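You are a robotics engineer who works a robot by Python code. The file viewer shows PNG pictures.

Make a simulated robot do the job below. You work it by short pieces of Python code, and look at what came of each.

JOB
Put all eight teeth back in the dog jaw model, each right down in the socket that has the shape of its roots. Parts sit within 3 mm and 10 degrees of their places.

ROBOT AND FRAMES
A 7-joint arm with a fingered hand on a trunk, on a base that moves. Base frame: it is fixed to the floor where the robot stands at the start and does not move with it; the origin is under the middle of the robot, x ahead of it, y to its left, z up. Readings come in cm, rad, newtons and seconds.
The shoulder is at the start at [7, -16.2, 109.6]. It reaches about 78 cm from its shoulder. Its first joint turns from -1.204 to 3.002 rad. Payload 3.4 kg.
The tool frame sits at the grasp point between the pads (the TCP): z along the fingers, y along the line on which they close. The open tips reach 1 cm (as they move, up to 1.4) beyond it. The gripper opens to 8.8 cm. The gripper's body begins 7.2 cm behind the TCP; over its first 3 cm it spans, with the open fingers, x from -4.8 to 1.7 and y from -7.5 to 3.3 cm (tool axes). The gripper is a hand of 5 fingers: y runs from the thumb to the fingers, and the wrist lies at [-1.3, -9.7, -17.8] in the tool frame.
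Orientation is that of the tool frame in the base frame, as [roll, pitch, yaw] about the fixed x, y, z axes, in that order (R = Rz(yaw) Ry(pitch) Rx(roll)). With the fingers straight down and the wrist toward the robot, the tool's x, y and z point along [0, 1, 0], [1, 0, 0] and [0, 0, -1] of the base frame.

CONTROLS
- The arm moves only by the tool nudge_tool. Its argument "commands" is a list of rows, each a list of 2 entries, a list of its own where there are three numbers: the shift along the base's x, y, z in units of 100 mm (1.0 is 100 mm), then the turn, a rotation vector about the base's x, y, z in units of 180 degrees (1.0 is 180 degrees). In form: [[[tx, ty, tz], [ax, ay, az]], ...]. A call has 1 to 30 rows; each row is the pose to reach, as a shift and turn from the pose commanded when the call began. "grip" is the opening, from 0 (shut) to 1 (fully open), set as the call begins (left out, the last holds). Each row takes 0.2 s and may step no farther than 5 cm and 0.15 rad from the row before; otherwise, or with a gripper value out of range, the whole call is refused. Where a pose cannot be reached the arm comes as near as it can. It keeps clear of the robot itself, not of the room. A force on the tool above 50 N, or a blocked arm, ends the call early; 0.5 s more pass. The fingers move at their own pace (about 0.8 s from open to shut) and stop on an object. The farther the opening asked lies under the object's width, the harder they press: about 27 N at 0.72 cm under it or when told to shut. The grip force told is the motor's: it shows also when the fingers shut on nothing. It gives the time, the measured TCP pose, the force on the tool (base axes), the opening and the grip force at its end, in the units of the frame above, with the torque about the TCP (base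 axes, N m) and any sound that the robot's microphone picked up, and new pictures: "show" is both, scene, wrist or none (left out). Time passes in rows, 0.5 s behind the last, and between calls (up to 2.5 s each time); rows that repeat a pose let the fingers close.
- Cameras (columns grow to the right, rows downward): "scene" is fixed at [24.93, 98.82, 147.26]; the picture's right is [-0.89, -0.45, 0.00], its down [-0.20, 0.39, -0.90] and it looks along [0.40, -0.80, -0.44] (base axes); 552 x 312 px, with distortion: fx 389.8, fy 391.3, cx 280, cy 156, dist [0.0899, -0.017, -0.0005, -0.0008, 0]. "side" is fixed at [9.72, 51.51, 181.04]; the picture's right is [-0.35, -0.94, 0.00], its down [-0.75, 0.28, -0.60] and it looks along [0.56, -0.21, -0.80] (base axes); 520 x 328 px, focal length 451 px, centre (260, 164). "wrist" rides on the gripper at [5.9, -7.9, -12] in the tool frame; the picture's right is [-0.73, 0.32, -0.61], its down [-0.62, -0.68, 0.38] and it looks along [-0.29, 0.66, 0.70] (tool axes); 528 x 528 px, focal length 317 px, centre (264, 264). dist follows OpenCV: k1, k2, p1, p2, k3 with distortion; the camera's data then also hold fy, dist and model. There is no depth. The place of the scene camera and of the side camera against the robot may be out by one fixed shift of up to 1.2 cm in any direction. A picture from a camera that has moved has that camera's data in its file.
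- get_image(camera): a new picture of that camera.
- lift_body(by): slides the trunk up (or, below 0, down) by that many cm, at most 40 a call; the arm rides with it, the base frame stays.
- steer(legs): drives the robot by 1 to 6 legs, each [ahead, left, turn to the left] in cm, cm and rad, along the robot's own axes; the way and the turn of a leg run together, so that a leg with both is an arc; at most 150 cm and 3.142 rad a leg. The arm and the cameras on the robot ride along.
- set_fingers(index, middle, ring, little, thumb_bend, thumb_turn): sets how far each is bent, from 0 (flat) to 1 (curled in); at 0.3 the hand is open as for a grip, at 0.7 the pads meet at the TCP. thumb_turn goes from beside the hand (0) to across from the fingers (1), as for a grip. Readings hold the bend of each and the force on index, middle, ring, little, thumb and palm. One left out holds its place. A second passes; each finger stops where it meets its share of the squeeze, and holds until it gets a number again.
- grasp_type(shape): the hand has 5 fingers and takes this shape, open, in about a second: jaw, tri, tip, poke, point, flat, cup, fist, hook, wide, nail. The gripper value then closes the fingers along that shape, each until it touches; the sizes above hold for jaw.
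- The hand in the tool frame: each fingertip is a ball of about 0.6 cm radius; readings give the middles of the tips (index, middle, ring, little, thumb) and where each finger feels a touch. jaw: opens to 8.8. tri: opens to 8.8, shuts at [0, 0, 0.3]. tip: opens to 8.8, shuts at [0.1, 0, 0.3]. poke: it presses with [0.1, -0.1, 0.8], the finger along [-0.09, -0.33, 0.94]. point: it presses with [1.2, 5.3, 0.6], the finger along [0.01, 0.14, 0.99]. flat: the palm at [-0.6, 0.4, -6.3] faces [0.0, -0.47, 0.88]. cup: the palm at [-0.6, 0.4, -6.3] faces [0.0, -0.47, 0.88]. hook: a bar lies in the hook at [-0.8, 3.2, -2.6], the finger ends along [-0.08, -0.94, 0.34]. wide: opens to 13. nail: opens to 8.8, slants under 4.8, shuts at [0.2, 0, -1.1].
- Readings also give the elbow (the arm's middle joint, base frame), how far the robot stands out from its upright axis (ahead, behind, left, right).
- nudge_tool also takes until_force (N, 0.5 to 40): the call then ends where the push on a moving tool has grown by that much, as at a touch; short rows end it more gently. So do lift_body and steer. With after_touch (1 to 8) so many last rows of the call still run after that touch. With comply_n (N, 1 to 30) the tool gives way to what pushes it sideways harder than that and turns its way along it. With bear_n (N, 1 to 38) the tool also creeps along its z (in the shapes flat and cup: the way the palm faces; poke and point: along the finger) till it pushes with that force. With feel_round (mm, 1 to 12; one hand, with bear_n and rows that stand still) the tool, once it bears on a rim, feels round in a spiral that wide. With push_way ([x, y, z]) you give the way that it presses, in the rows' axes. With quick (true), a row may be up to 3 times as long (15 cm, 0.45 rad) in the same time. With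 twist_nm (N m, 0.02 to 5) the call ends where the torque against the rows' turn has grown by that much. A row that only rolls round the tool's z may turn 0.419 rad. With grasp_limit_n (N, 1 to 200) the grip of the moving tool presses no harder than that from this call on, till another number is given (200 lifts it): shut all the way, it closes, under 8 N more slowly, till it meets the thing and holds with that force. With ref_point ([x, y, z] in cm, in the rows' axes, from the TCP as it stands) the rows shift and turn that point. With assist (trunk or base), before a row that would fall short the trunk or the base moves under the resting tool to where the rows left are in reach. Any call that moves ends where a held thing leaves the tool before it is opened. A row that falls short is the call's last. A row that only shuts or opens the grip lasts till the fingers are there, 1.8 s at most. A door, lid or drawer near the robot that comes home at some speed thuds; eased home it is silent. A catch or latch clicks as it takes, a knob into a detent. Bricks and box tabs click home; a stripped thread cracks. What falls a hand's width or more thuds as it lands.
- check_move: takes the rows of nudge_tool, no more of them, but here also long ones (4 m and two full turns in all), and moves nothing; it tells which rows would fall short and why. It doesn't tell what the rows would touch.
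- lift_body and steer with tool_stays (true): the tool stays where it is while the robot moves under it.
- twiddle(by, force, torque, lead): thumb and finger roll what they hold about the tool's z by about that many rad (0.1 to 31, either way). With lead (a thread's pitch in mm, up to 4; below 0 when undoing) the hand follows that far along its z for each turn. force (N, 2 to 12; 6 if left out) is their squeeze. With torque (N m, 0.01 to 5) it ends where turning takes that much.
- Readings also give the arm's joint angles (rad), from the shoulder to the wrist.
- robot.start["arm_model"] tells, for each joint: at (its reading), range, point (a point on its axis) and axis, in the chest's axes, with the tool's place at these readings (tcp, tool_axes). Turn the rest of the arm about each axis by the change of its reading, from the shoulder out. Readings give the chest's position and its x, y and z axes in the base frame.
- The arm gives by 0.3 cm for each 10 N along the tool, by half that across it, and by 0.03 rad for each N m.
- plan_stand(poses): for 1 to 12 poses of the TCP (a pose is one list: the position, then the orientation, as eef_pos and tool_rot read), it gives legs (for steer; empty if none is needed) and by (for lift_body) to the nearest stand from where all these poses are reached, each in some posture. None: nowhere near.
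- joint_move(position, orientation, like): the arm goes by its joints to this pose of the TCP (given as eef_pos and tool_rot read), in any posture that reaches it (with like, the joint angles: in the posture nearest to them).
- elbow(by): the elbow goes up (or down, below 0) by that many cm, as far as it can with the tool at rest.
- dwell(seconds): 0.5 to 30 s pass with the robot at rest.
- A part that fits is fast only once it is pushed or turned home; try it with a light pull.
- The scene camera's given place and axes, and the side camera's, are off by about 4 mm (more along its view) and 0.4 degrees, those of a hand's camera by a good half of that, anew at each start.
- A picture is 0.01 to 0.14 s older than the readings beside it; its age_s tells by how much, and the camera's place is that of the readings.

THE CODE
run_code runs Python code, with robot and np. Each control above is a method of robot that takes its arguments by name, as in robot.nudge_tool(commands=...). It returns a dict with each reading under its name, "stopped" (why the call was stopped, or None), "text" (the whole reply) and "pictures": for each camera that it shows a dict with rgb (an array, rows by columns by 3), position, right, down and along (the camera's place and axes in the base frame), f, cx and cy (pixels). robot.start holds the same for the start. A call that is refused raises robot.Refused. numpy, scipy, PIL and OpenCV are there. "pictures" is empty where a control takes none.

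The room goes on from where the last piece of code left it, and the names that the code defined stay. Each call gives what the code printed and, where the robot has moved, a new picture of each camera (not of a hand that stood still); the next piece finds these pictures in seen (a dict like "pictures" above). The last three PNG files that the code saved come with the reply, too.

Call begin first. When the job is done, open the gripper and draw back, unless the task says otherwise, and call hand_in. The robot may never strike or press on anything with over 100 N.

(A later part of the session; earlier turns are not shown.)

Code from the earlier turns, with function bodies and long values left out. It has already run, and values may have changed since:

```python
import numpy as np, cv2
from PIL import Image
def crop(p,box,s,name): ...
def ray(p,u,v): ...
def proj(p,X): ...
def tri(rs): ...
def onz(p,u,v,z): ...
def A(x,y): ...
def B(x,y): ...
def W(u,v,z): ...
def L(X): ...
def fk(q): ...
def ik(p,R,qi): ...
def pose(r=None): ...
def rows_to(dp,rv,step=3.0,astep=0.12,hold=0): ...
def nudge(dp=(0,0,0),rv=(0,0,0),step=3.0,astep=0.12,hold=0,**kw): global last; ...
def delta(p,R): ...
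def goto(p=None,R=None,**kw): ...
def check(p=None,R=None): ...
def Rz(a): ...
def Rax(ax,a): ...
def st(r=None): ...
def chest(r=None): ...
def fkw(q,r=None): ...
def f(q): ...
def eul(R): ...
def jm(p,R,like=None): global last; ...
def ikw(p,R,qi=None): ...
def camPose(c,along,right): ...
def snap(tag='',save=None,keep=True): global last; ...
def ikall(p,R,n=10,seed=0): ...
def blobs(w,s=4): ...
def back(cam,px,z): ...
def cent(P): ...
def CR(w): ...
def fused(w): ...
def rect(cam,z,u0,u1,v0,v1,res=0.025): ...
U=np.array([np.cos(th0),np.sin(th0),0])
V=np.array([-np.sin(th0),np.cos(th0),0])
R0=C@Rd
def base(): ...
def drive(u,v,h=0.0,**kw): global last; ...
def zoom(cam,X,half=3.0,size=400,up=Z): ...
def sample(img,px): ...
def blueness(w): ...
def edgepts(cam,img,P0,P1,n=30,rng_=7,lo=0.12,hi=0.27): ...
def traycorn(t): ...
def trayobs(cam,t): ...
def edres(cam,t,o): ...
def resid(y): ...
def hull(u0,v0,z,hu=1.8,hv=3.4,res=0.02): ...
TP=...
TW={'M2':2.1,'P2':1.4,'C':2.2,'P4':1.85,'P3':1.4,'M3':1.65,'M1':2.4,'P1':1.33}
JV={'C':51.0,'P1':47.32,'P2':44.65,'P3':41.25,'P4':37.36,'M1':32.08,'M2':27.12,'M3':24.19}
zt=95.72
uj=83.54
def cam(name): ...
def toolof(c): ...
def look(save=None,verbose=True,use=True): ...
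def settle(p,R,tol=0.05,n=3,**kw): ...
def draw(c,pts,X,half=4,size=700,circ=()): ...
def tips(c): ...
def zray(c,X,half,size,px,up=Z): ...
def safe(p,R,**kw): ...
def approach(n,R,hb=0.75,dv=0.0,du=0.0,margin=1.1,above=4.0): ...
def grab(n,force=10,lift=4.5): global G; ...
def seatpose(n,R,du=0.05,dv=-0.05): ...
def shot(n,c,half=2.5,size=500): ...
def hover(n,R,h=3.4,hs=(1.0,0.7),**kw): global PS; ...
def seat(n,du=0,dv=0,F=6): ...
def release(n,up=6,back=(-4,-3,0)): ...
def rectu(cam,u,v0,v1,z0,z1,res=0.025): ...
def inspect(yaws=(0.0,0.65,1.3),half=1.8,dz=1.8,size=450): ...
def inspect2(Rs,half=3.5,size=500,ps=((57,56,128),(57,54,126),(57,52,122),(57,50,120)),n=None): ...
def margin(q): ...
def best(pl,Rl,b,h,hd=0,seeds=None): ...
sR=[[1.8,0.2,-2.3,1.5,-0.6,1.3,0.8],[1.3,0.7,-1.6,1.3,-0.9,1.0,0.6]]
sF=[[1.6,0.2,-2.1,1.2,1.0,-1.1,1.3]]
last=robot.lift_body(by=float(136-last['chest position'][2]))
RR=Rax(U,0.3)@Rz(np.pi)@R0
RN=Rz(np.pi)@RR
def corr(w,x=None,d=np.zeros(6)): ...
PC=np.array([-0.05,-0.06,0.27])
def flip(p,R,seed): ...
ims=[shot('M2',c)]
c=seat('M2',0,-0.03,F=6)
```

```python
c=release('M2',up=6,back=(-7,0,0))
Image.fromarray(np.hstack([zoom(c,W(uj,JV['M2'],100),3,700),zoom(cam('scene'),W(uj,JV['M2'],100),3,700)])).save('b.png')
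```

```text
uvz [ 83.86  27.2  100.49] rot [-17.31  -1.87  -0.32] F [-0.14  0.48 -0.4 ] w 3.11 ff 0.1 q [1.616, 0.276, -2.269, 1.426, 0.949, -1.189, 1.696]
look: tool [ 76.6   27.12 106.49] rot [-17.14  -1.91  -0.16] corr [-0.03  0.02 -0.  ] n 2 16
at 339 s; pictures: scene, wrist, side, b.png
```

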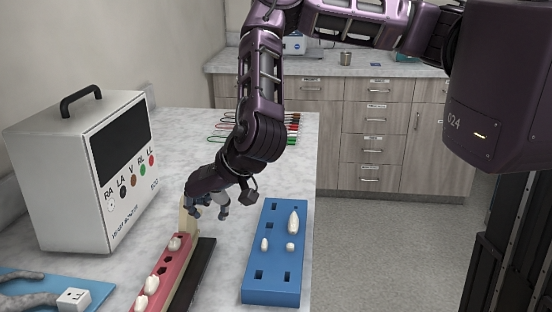

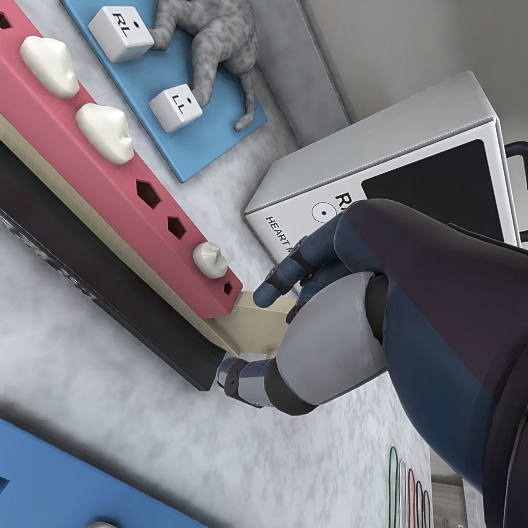

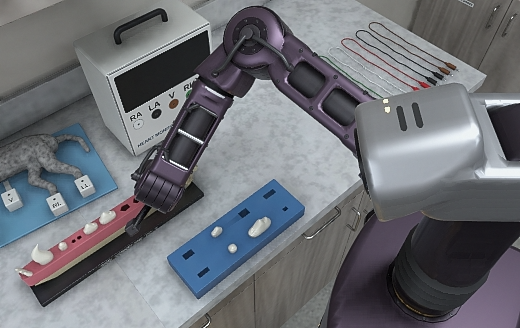

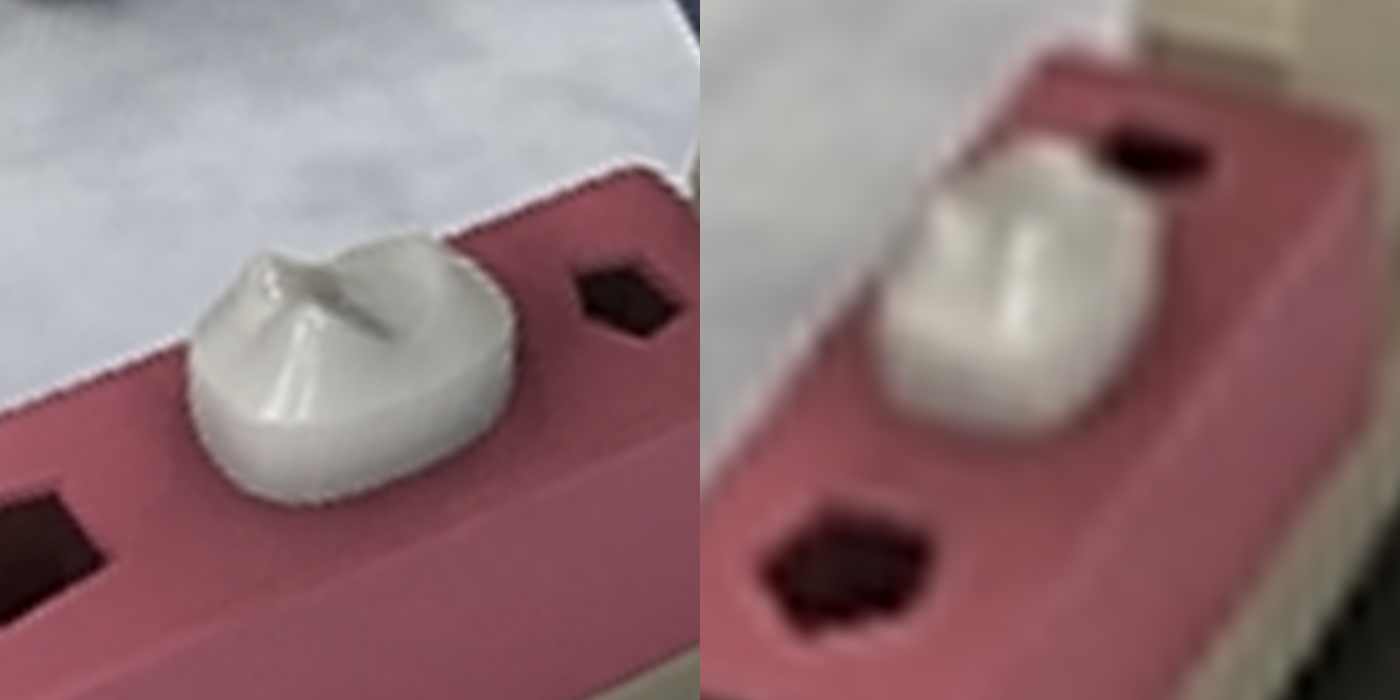

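```python
print('M3 normal',ikw(W(62.4,21.4,96.8),RN))
safe(W(70,26,114),RN)
flip(W(62.4,18,114),RR,sR[0])
safe(W(62.4,14,106),RR,grip=0.4)
def touchdown(n):
    nudge([0,0,-0.7],step=0.1,until_force=2.5);c=look();pc=L(c['p']+c['R']@PC);print(last['finger forces'],'pinch centre',pc)
    nudge(W(0,0,0.06),hold=1);return look()
c=approach('M1',RR,hb=0.85,margin=1.1,above=5.5)
if not last['stopped']:c=touchdown('M1')
Image.fromarray(np.hstack([draw(c,[W(*TP['M1'],zt+.7)],c['p']+[0,0,1],4,700),zoom(cam('scene'),c['p']+[0,0,1],6,700)])).save('a.png')
```

```text
M3 normal (array([ 1.67,  0.14, -2.57,  2.18,  0.83, -1.41,  2.52]), np.float64(1.0443398286607106))
[ 1.95  0.94 -2.17  1.95 -0.73  1.3   0.89] 0.002 path u max 70.6 z min 113.9
uvz [ 62.49  17.92 113.94] rot [  0.14 -27.34 177.91] F [-0.19  0.07 -0.5 ] w 3.1 ff 0.2 q [1.941, 0.944, -2.159, 1.958, -0.735, 1.288, 0.895]
look: tool [ 62.37  13.8  102.29] rot [  -0.28   27.13 -177.87] corr [ 0.   -0.02 -0.09] n 0 30
STOP: stopped in row 3: the force on the tool changed by as much as was asked; the commanded pose now lies on the row's line, as far along as the tool got
STOP: stopped in row 2: the force on the tool changed by as much as was asked; the commanded pose now lies on the row's line, as far along as the tool got
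look: tool [62.33 13.77 96.98] rot [  -0.12   27.16 -177.86] corr [-0.03 -0.02 -0.19] n 0 29
uvz [62.6  14.05 97.29] rot [  -0.16   27.15 -177.83] F [-1.19 -0.62  3.  ] w 3.42 ff 0.0 q [1.494, 0.942, -2.159, 1.745, -0.953, 1.115, 0.644]
[0.0, 3.0, 0.0, 0.0, 0.1, 0.0]
at 351 s; pictures: scene, wrist, side, a.png
```

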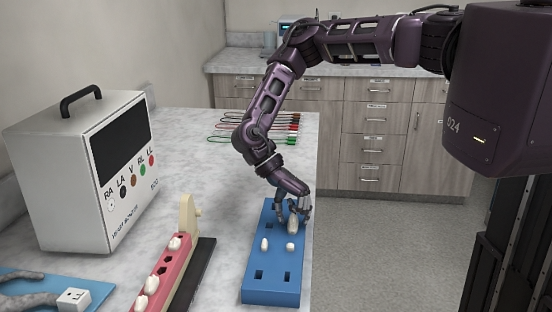

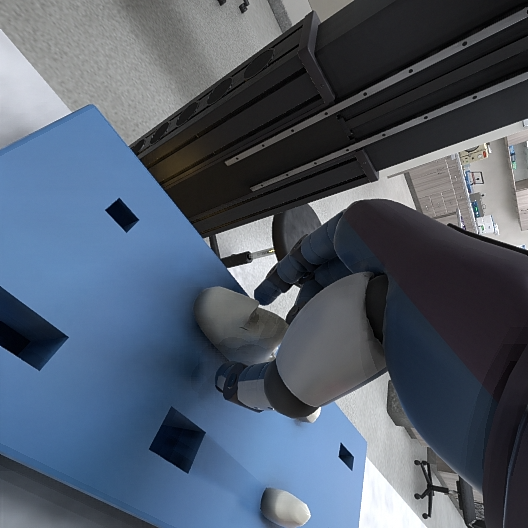

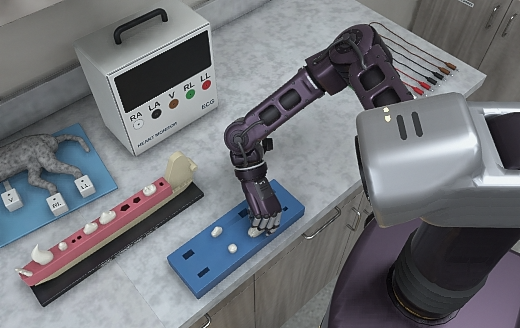

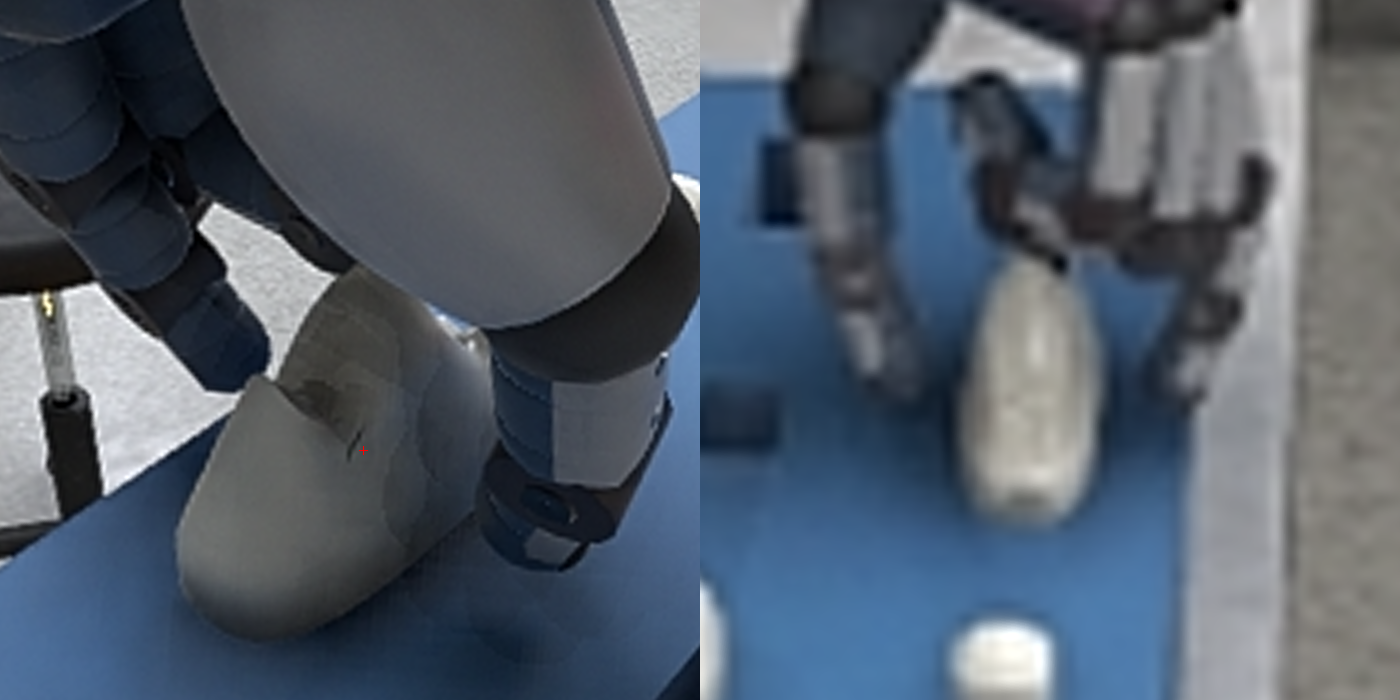

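```python
nudge([0,0,7],step=1.5)
last=robot.grasp_type(shape='tri')
RR1=Rax(U,0.1)@Rz(np.pi)@R0;RN1=Rz(np.pi)@RR1
print(ikw(W(62.4,13.9,96.8),RR1),ikw(W(uj,32.1,100.3),RN1,np.array(sF[0])))
nudge(grip=0.43,hold=5);print(last['width'],last['fingertips'])
c=approach('M1',RR1,hb=0.95,margin=1.4,above=5.5);print(last['fingertips'])
if not last['stopped']:c=touchdown('M1')
Image.fromarray(np.hstack([draw(c,[W(*TP['M1'],zt+.7)],c['p']+[0,0,1],4,700),zoom(cam('scene'),c['p']+[0,0,1],6,700)])).save('a.png')
```

```text
(array([ 1.49,  0.86, -2.14,  1.74, -1.06,  1.2 ,  0.88]), np.float64(0.0014590062799313215)) (array([ 1.5 ,  0.32, -2.03,  1.38,  0.88, -1.15,  1.66]), np.float64(0.0015059498318210239))
3.78 [[0.73, 2.46, 0.23], [-0.82, 2.43, 0.28], [-2.12, -0.54, -4.61], [-3.07, -0.61, -5.16], [0.04, -2.55, 0.17]]
look: tool [ 62.33  13.82 102.46] rot [   0.1     9.1  -179.68] corr [ 0.01 -0.04 -0.1 ] n 0 33
look: tool [62.36 13.8  96.93] rot [   0.01    9.05 -179.75] corr [ 0.01 -0.05 -0.07] n 0 26
uvz [62.44 14.09 96.97] rot [  -0.06    9.08 -179.73] F [ 0.06 -0.13 -0.5 ] w 3.78 ff 0.0 q [1.518, 0.836, -2.189, 1.737, -1.033, 1.169, 0.871]
[0.0, 0.1, 0.0, 0.1, 0.0, 0.0]
[[0.73, 2.46, 0.23], [-0.82, 2.43, 0.28], [-2.12, -0.54, -4.61], [-3.07, -0.61, -5.16], [0.04, -2.55, 0.17]]
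STOP: stopped in row 7: the force on the tool changed by as much as was asked; the commanded pose now lies on the row's line, as far along as the tool got
look: tool [62.32 13.83 96.58] rot [  0.08  -9.1  179.77] corr [ 0.04 -0.1  -0.06] n 0 25
[1.2, 0.0, 0.1, 0.0, 0.0, 0.1] pinch centre [62.38 13.91 96.32]
look: tool [62.41 13.76 96.68] rot [  0.1   -9.15 179.76] corr [ 0.07 -0.01 -0.04] n 0 28
at 364 s; pictures: scene, wrist, side, a.png
```

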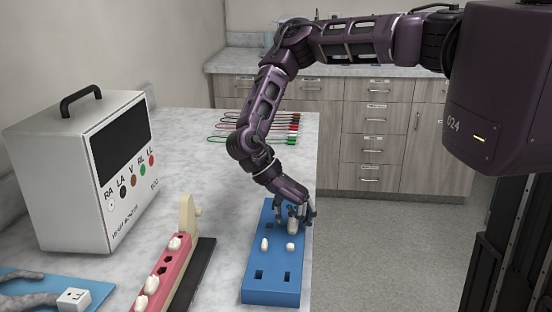

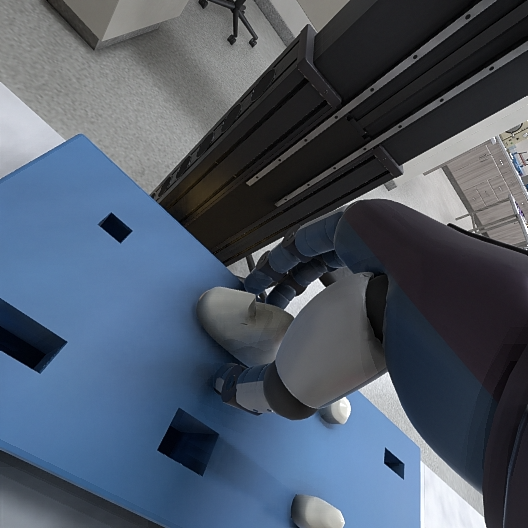

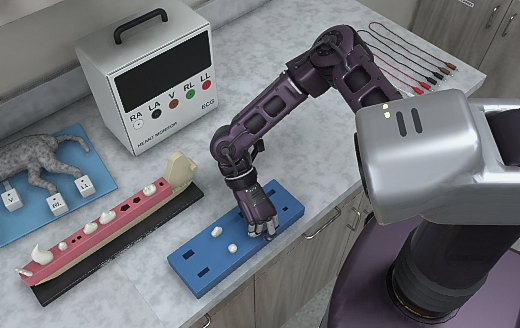

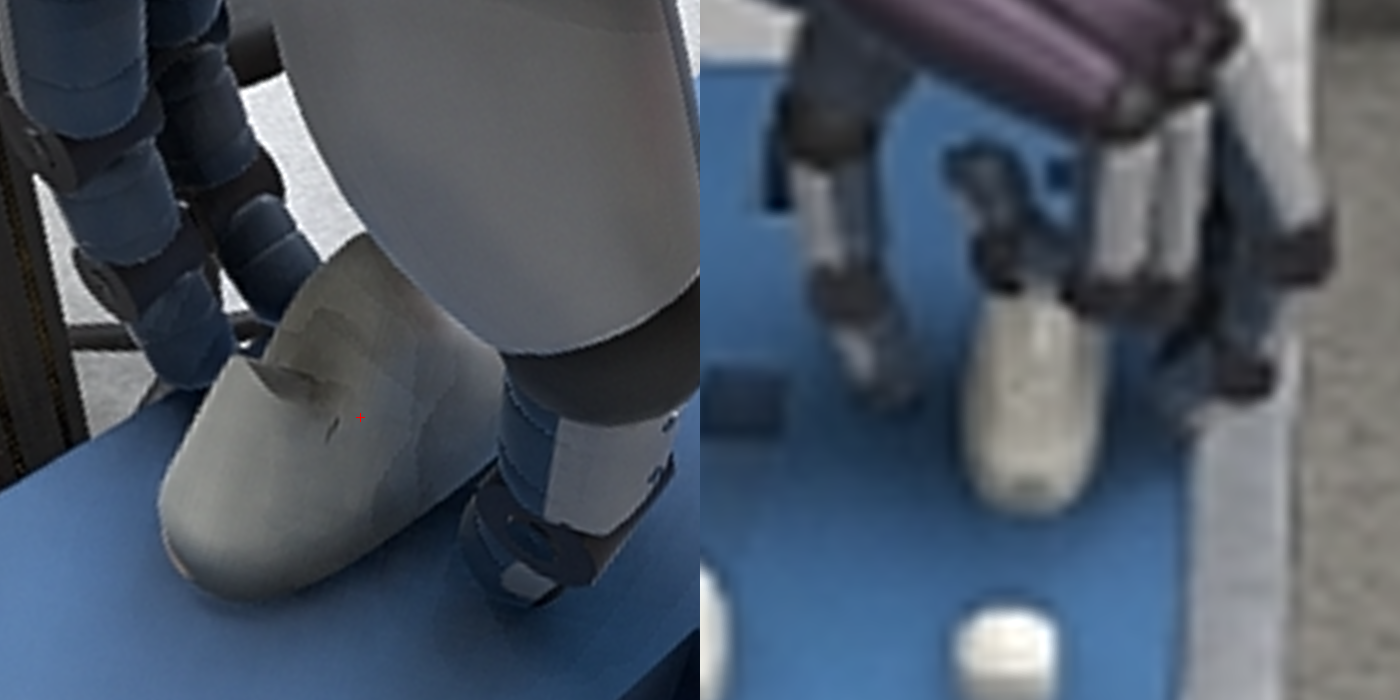

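```python
nudge([0,0,0.04])
c=grab('M1',force=8,lift=5);print(last['fingertips'])
Image.fromarray(np.hstack([zoom(c,c['p']-[0,0,1],3.5,700),zoom(cam('scene'),c['p']-[0,0,1],5,700)])).save('b.png')
```

```text
uvz [62.61 13.98 96.67] rot [  -0.06    9.08 -179.73] F [-1.21 -0.08  0.9 ] w 1.92 ff 8.2 q [1.51, 0.833, -2.187, 1.728, -1.035, 1.168, 0.864]
[2.9, 5.6, 0.1, 0.0, 6.3, 0.0] [0.69, 1.51, 0.3] [0.04, -1.62, 0.21]
look: tool [62.37 13.75 96.65] rot [  -0.02    9.15 -179.74] corr [ 0.06 -0.02 -0.05] n 0 27
tooth base in tool [-0.07 -0.05  0.94]
uvz [62.72 14.09 97.64] rot [  -0.06    9.08 -179.73] F [-1.01 -0.69 -0.4 ] w 1.89 ff 8.2 q [1.534, 0.846, -2.182, 1.749, -1.031, 1.185, 0.878]
look: tool [62.41 13.73 97.6 ] rot [  -0.      9.13 -179.72] corr [-0.03 -0.1  -0.04] n 0 25
uvz [ 62.68  14.02 101.8 ] rot [  -0.06    9.08 -179.73] F [-0.76 -0.03  0.3 ] w 1.92 ff 7.5 q [1.625, 0.89, -2.159, 1.826, -1.007, 1.255, 0.93]
look: tool [ 62.58  13.78 101.7 ] rot [  -0.04    9.22 -179.71] corr [ 0.09 -0.04 -0.08] n 0 23
[2.1, 5.2, 0.0, 0.0, 7.5, 0.0]
[[0.69, 1.51, 0.3], [-0.71, 1.38, 0.32], [-2.11, -0.45, -5.5], [-3.07, -0.48, -5.9], [0.04, -1.62, 0.21]]
at 372 s; pictures: scene, wrist, side, a.png, b.png
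```

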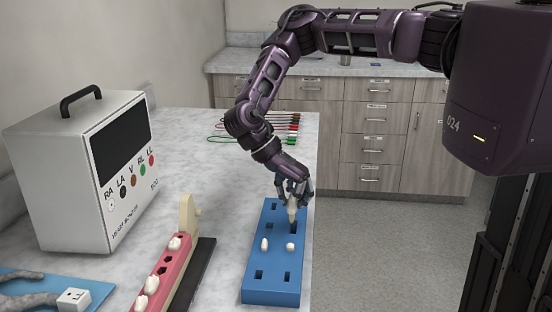

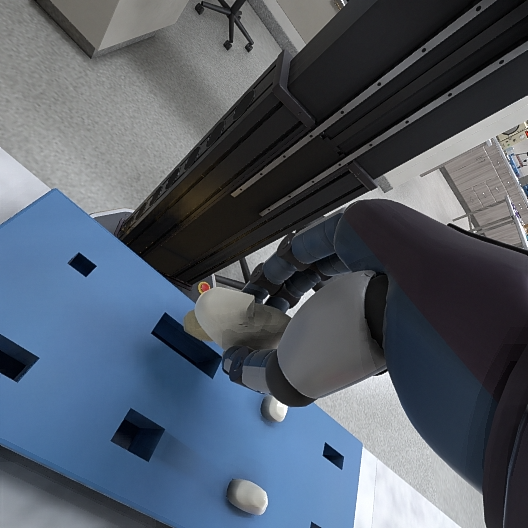

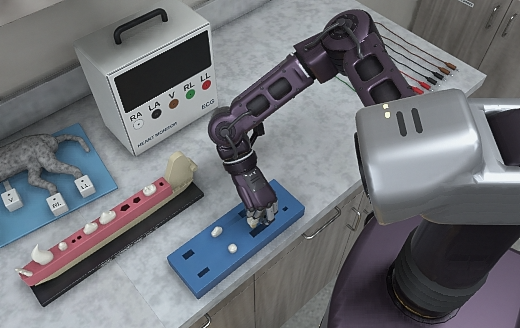

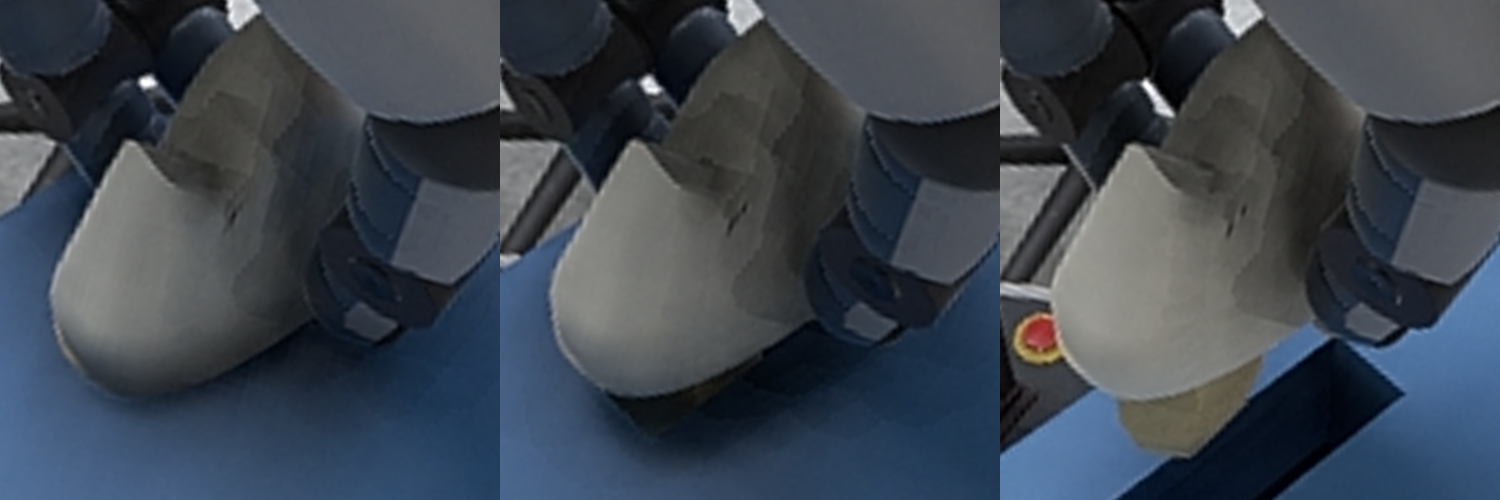

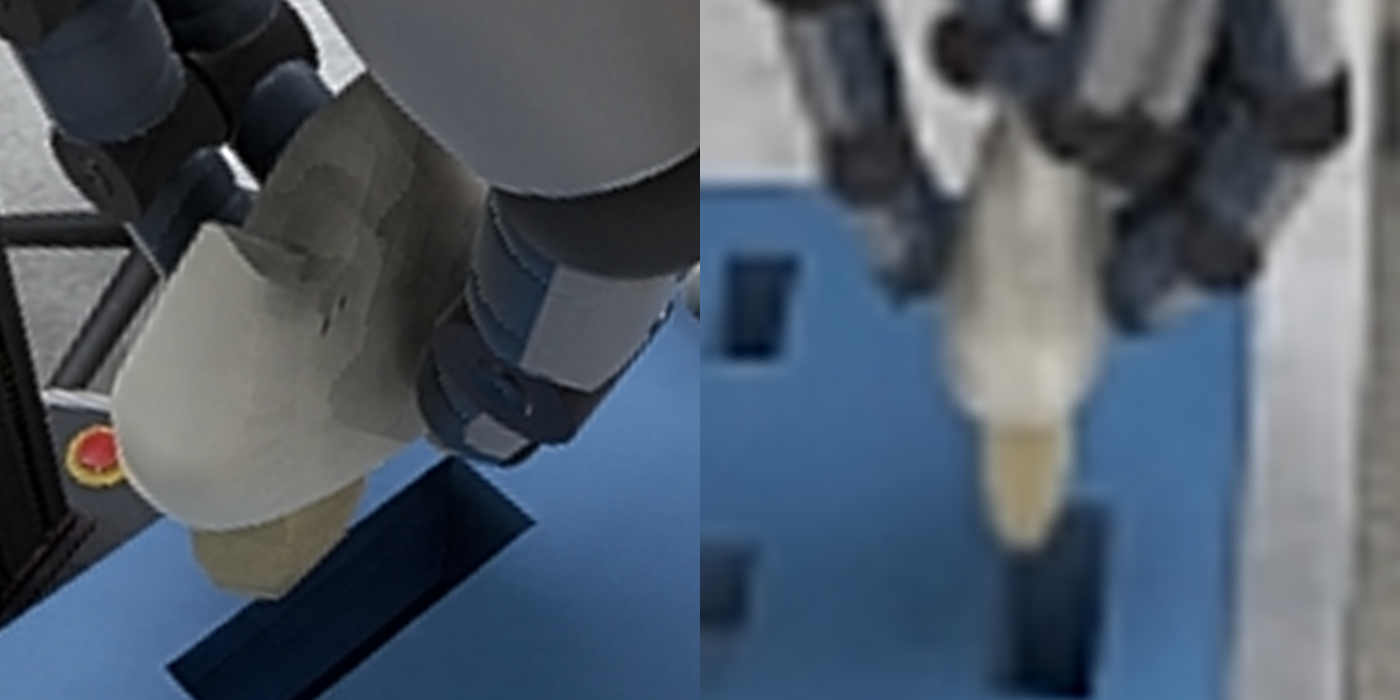

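```python
safe(W(62.4,16,108),RR1);safe(W(62,24,116),RR)
flip(W(70,30,115),RN1,sF[0])
safe(W(81,32,110),RN1)
c=hover('M1',RN1,h=3.8,hs=(0.8,),du=0.05,dv=0.0);st()
Image.fromarray(zoom(cam('scene'),c['p']-[0,0,1.5],4,600)).save('b.png')
```

```text
[ 2.2   0.25 -2.33  2.12  1.25 -1.18  2.13] 0.002 path u max 70.0 z min 115.0
Traceback (most recent call last):
  File "code67", line 3, in <module>
    flip(W(70,30,115),RN1,sF[0])
    ~~~~^^^^^^^^^^^^^^^^^^^^^^^^
  File "code59", line 6, in flip
    jm(p,R,q);st()
    ~~^^^^^^^
  File "code8", line 6, in jm
    last=robot.joint_move(position=list(map(float,p)),orientation=eul(R),**kw)
Refused: it found no way there; nothing moved
at 374 s; pictures: scene, wrist, side
```

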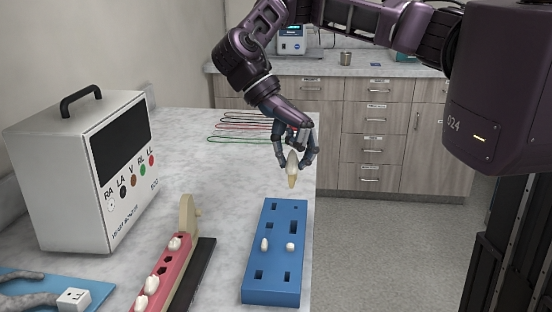

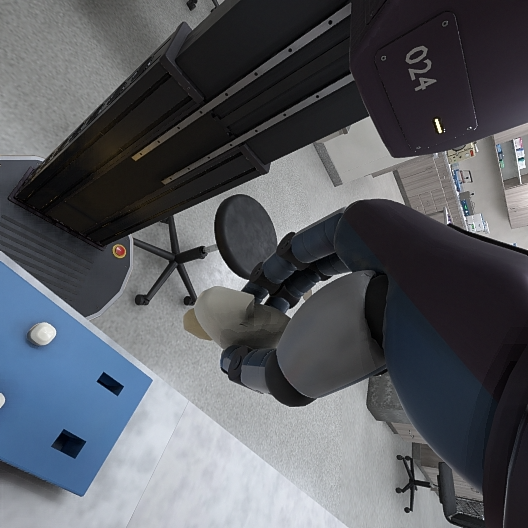

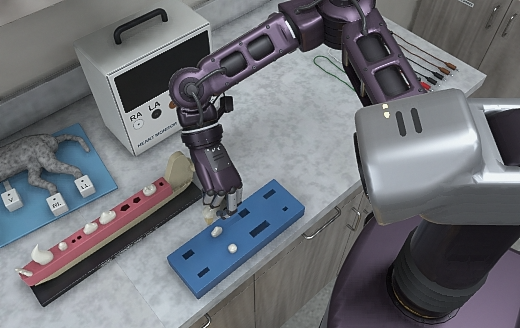

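```python
def flip(p,R,seed):
    q,e=ikw(p,R,np.array(seed));q0_=np.array(last['joint angles']);assert e<0.1
    try:jm(p,R,q)
    except robot.Refused as ex:
        print('refused; via the middle posture')
        qm=(q0_+q)/2;pm,Rm,_=fkw(qm);print('middle',L(pm));assert L(pm)[0]<85 and pm[2]>110
        jm(pm,Rm,qm);jm(p,R,q)
    st()
safe(W(62,28,116),RR)
flip(W(70,28,114),RN,sF[0])
safe(W(81,32,110),RN1)
c=hover('M1',RN1,h=3.8,hs=(0.8,),du=0.05,dv=0.0);st()
Image.fromarray(zoom(cam('scene'),c['p']-[0,0,1.5],4,600)).save('b.png')
```

```text
uvz [ 70.08  27.91 113.97] rot [-16.85   0.24   0.08] F [-0.66 -0.61 -0.1 ] w 1.93 ff 7.7 q [2.215, 0.147, -2.4, 2.079, 1.36, -1.213, 2.033]
look: tool [ 83.6   32.31 103.98] rot [-5.42 -0.24 -0.13] corr [0. 0. 0.] n 0 0
uvz [ 83.61  32.18 103.26] rot [-5.44 -0.26 -0.1 ] F [-0.02 -0.63 -0.5 ] w 1.93 ff 8.4 q [1.67, 0.279, -2.199, 1.442, 1.011, -1.084, 1.744]
look: tool [ 83.59  32.22 103.27] rot [-5.39 -0.26 -0.15] corr [0. 0. 0.] n 0 0
to seat [ 0.04  0.03 -3.1 ]
uvz [ 83.61  32.18 103.26] rot [-5.44 -0.26 -0.1 ] F [-0.02 -0.63 -0.5 ] w 1.93 ff 8.4 q [1.67, 0.279, -2.199, 1.442, 1.011, -1.084, 1.744]
at 386 s; pictures: scene, wrist, side, a.png, b.png
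```

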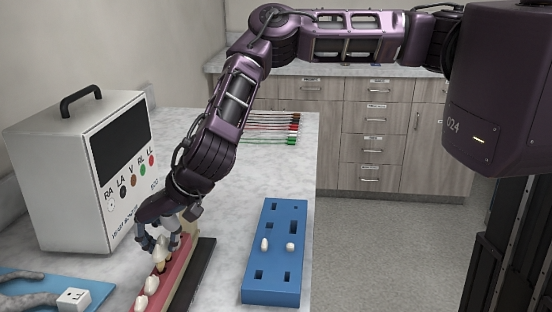

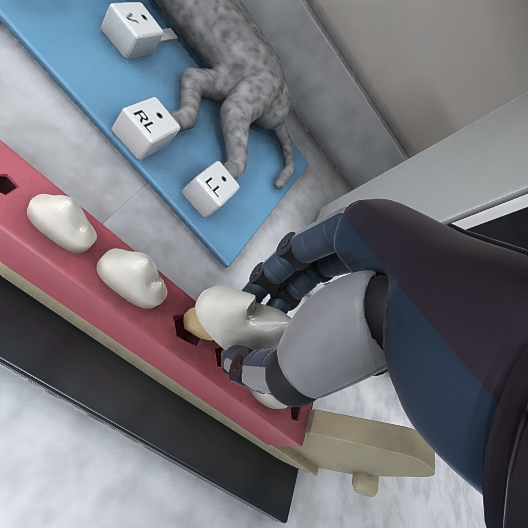

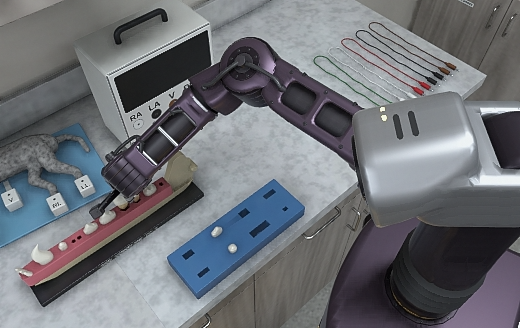

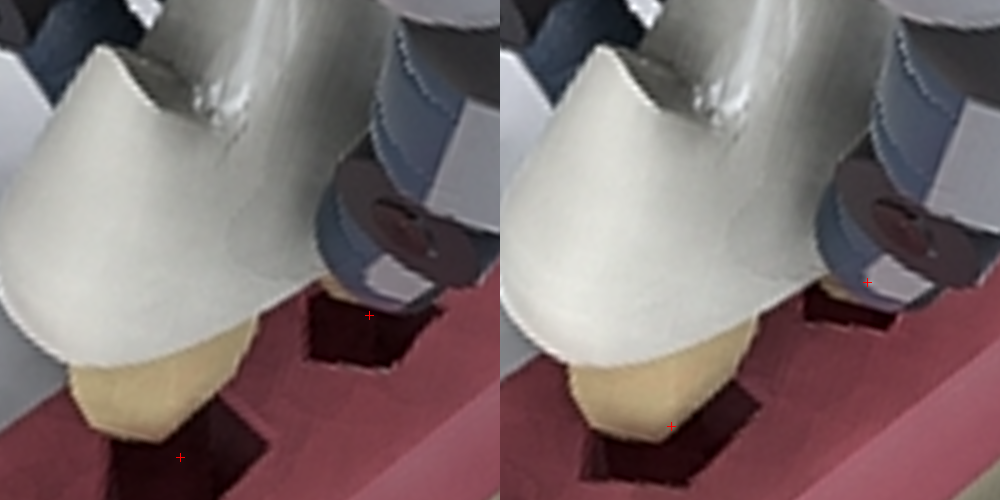

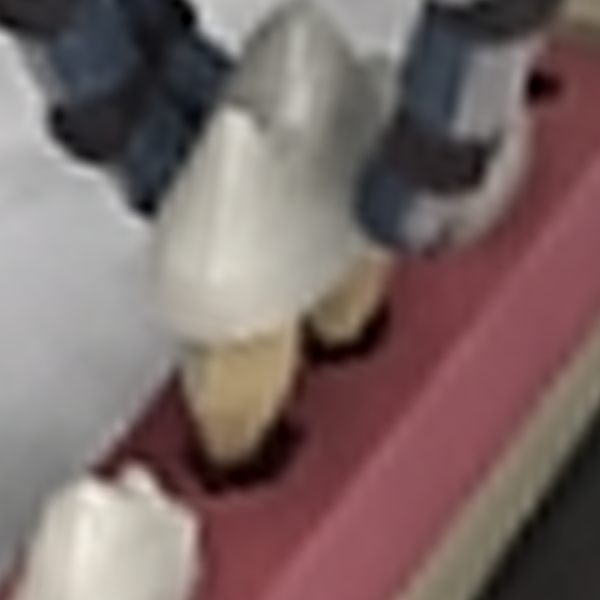

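```python
nudge(W(-0.05,-0.15,0),hold=1);ims=[]
for dz in(0.6,0.6,0.5):
    nudge([0,0,-dz],step=0.2,until_force=3);st();c=look();ims.append(shot('M1',c,3.2))
    if last['stopped']:break
print(L(PS-c['p']));Image.fromarray(np.hstack(ims)).save('a.png')
```

```text
uvz [ 83.57  31.94 102.67] rot [-5.44 -0.26 -0.1 ] F [ 0.26 -0.74 -0.8 ] w 1.93 ff 8.2 q [1.656, 0.281, -2.201, 1.436, 0.998, -1.077, 1.749]
look: tool [ 83.56  32.04 102.65] rot [-5.42 -0.22 -0.18] corr [0. 0. 0.] n 0 0
uvz [ 83.57  32.07 102.07] rot [-5.44 -0.26 -0.1 ] F [0.68 0.39 0.1 ] w 1.93 ff 7.9 q [1.642, 0.276, -2.201, 1.424, 0.988, -1.073, 1.752]
look: tool [ 83.59  32.09 102.01] rot [-5.42 -0.3  -0.12] corr [0. 0. 0.] n 0 0
uvz [ 83.64  32.13 101.6 ] rot [-5.44 -0.32 -0.09] F [ 1.86  0.69 -0.6 ] w 1.93 ff 7.7 q [1.632, 0.274, -2.203, 1.417, 0.977, -1.068, 1.758]
look: tool [ 83.64  32.13 101.6 ] rot [-5.49 -0.27 -0.1 ] corr [0. 0. 0.] n 0 0
[-0.01  0.11 -1.43]
at 389 s; pictures: scene, wrist, side, a.png
```

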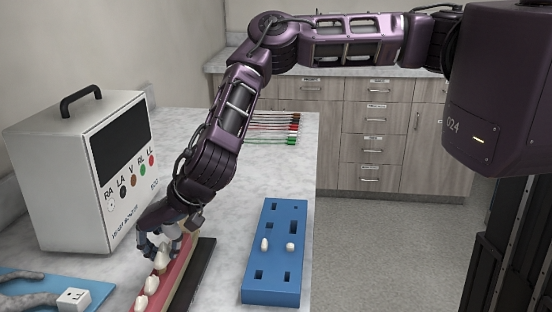

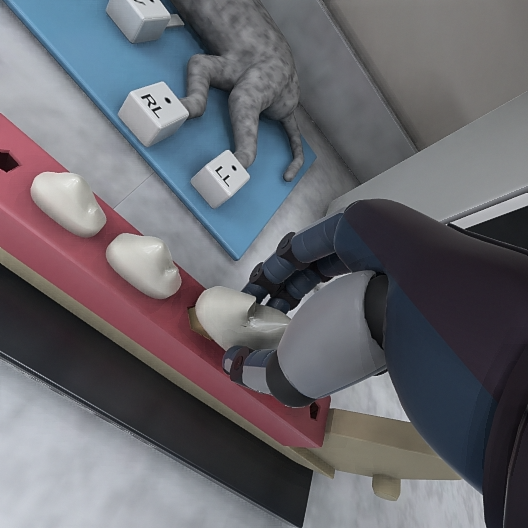

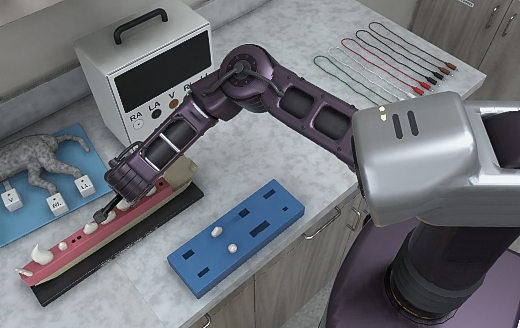

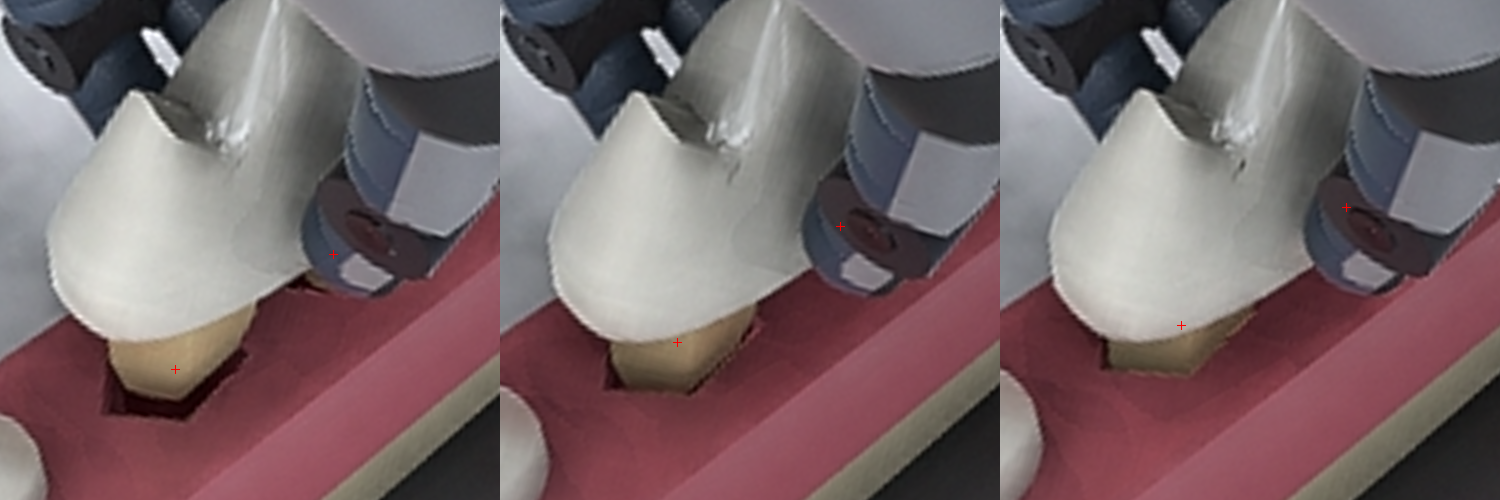

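```python
c=seat('M1',0.04,0.02,F=6)
if abs((c['p']-PS)[2])<0.15:
    TW['M1']=2.6;release('M1',up=7,back=(-7,-3,0))
```

```text
uvz [ 83.81  32.14 100.52] rot [-5.5  -0.14 -0.1 ] F [0.77 1.2  0.8 ] w 1.93 ff 8.1 q [1.606, 0.267, -2.204, 1.395, 0.962, -1.058, 1.761]
STOP: stopped in row 7: the force on the tool changed by as much as was asked; the commanded pose now lies on the row's line, as far along as the tool got
uvz [ 83.65  32.2  100.32] rot [-5.5  -0.14 -0.1 ] F [1.05 1.1  1.2 ] w 1.88 ff 7.5 q [1.597, 0.265, -2.199, 1.384, 0.958, -1.056, 1.756]
look: tool [ 83.62  32.19 100.29] rot [-5.5  -0.18 -0.15] corr [0. 0. 0.] n 0 0
above seat [-0.02 -0.06  0.12] [1.6, 6.1, 0.0, 0.1, 6.8, 0.1]
uvz [ 83.55  32.21 100.25] rot [-5.33 -0.2  -0.1 ] F [0.  0.  0.5] w 3.66 ff 0.0 q [1.595, 0.265, -2.201, 1.386, 0.956, -1.058, 1.761]
look: tool [ 76.61  29.08 107.25] rot [-5.34 -0.25 -0.13] corr [-0.13  0.04  0.06] n 2 13
at 400 s; pictures: scene, wrist, side, a.png, b.png
```

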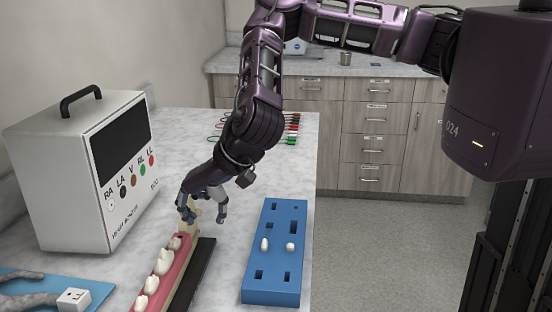

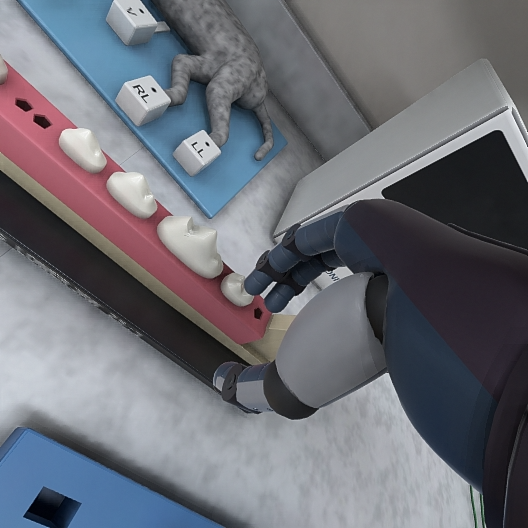

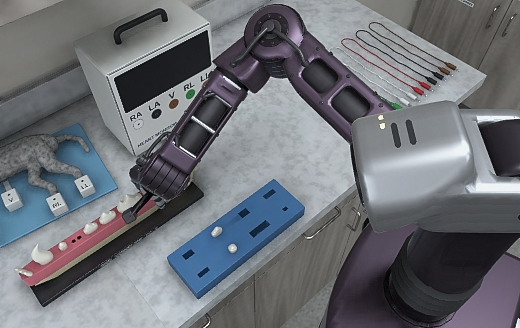

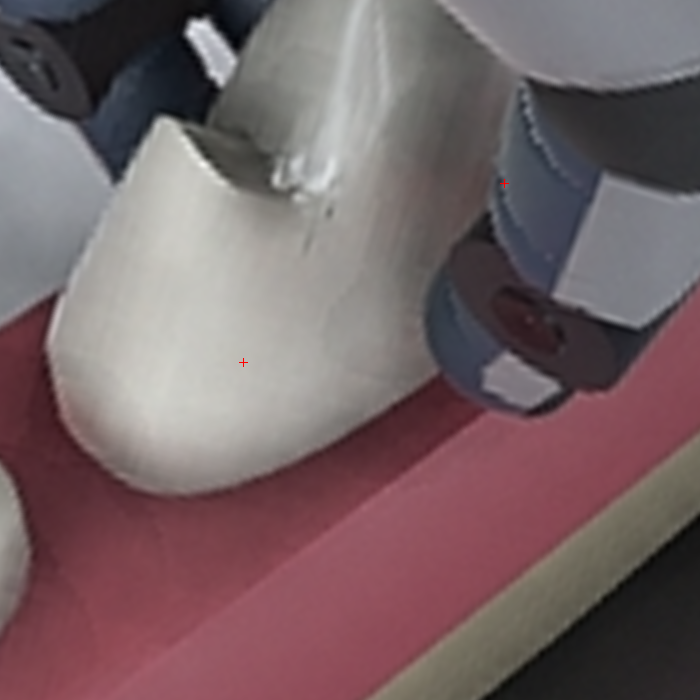

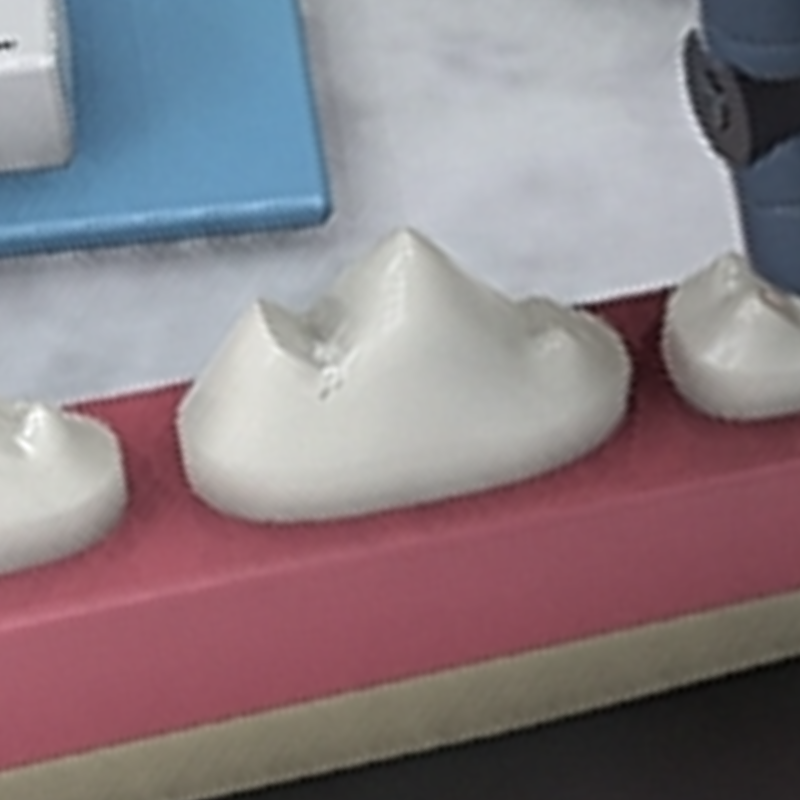

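```python
safe(W(70,28,114),RN)
last=robot.grasp_type(shape='tip');nudge(grip=0.3,hold=4)
RR2=Rax(U,0.15)@Rz(np.pi)@R0;RN2=Rz(np.pi)@RR2
print(ikw(W(67.6,21.4,96.8),RR2,np.array(sR[0])),ikw(W(uj,44.65,100.3),RN2),ikw(W(uj,44.65,108),RN2))
flip(W(62.4,18,114),RR,sR[0])
safe(W(67.6,21.4,105),RR2)
c=approach('P2',RR2,hb=0.9,margin=1.2)
if not last['stopped']:
    c=touchdown('P2');c=grab('P2',force=7,lift=4)
    Image.fromarray(np.hstack([zoom(c,c['p']-[0,0,1.6],2,700),zoom(cam('scene'),c['p']-[0,0,1],3,700)])).save('b.png')
```

```text
(array([ 1.5 ,  0.59, -2.14,  1.42, -0.85,  1.22,  0.76]), np.float64(0.002050147859056485)) (array([ 1.35, -0.16, -1.82,  0.68,  0.9 , -1.2 ,  1.35]), np.float64(0.00246048320025)) (array([ 1.61, -0.12, -2.02,  0.87,  1.21, -1.23,  1.41]), np.float64(0.00234265621666364))
uvz [ 62.22  17.94 114.09] rot [  -0.1    27.04 -177.74] F [0.62 0.51 0.6 ] w 2.41 ff 0.0 q [1.958, 0.949, -2.142, 1.958, -0.723, 1.316, 0.909]
look: tool [ 67.68  21.26 100.92] rot [  0.07 -13.   179.48] corr [ 0.03  0.   -0.03] n 0 29
look: tool [67.63 21.3  96.89] rot [  0.05 -13.13 179.48] corr [ 0.04 -0.   -0.05] n 0 17
uvz [67.73 21.5  96.99] rot [  0.14 -13.13 179.51] F [0.59 0.42 0.4 ] w 2.41 ff 0.1 q [1.524, 0.572, -2.192, 1.417, -0.815, 1.206, 0.74]
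[0.0, 0.1, 0.1, 0.1, 0.1, 0.1]
STOP: stopped in row 6: the force on the tool changed by as much as was asked; the commanded pose now lies on the row's line, as far along as the tool got
look: tool [67.64 21.41 96.62] rot [  0.07 -13.18 179.45] corr [ 0.03 -0.   -0.04] n 0 18
[0.0, 0.0, 0.0, 0.0, 1.7, 0.0] pinch centre [67.7  21.5  96.36]
look: tool [67.65 21.44 96.66] rot [ -0.04 -13.16 179.44] corr [ 0.03 -0.   -0.04] n 0 17
uvz [67.73 21.6  96.67] rot [  0.14 -13.13 179.51] F [-1.32  1.03  0.7 ] w 0.49 ff 6.6 q [1.517, 0.571, -2.19, 1.41, -0.817, 1.206, 0.737]
[8.1, 0.0, 0.1, 0.0, 6.4, 0.0] [0.12, 0.9, 0.39] [0.04, -1.12, 0.23]
look: tool [67.53 21.31 96.62] rot [  0.04 -13.05 179.46] corr [ 0.02 -0.   -0.03] n 0 17
tooth base in tool [ 0.01 -0.09  0.91]
uvz [67.79 21.54 97.69] rot [ -0.06 -13.13 179.5 ] F [-0.12  0.26 -0.2 ] w 0.44 ff 7.0 q [1.543, 0.581, -2.189, 1.438, -0.815, 1.213, 0.754]
look: tool [67.57 21.32 97.67] rot [ -0.05 -13.19 179.41] corr [ 0.02 -0.   -0.02] n 0 17
uvz [ 67.8   21.49 100.83] rot [ -0.06 -13.13 179.5 ] F [-0.12  0.26  0.1 ] w 0.51 ff 6.7 q [1.609, 0.609, -2.176, 1.497, -0.805, 1.248, 0.796]
look: tool [ 67.64  21.27 100.71] rot [ -0.06 -13.26 179.44] corr [ 0.04  0.03 -0.02] n 0 30
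[6.9, 0.1, 0.1, 0.0, 7.0, 0.0]
at 422 s; pictures: scene, wrist, side, a.png, b.png
```

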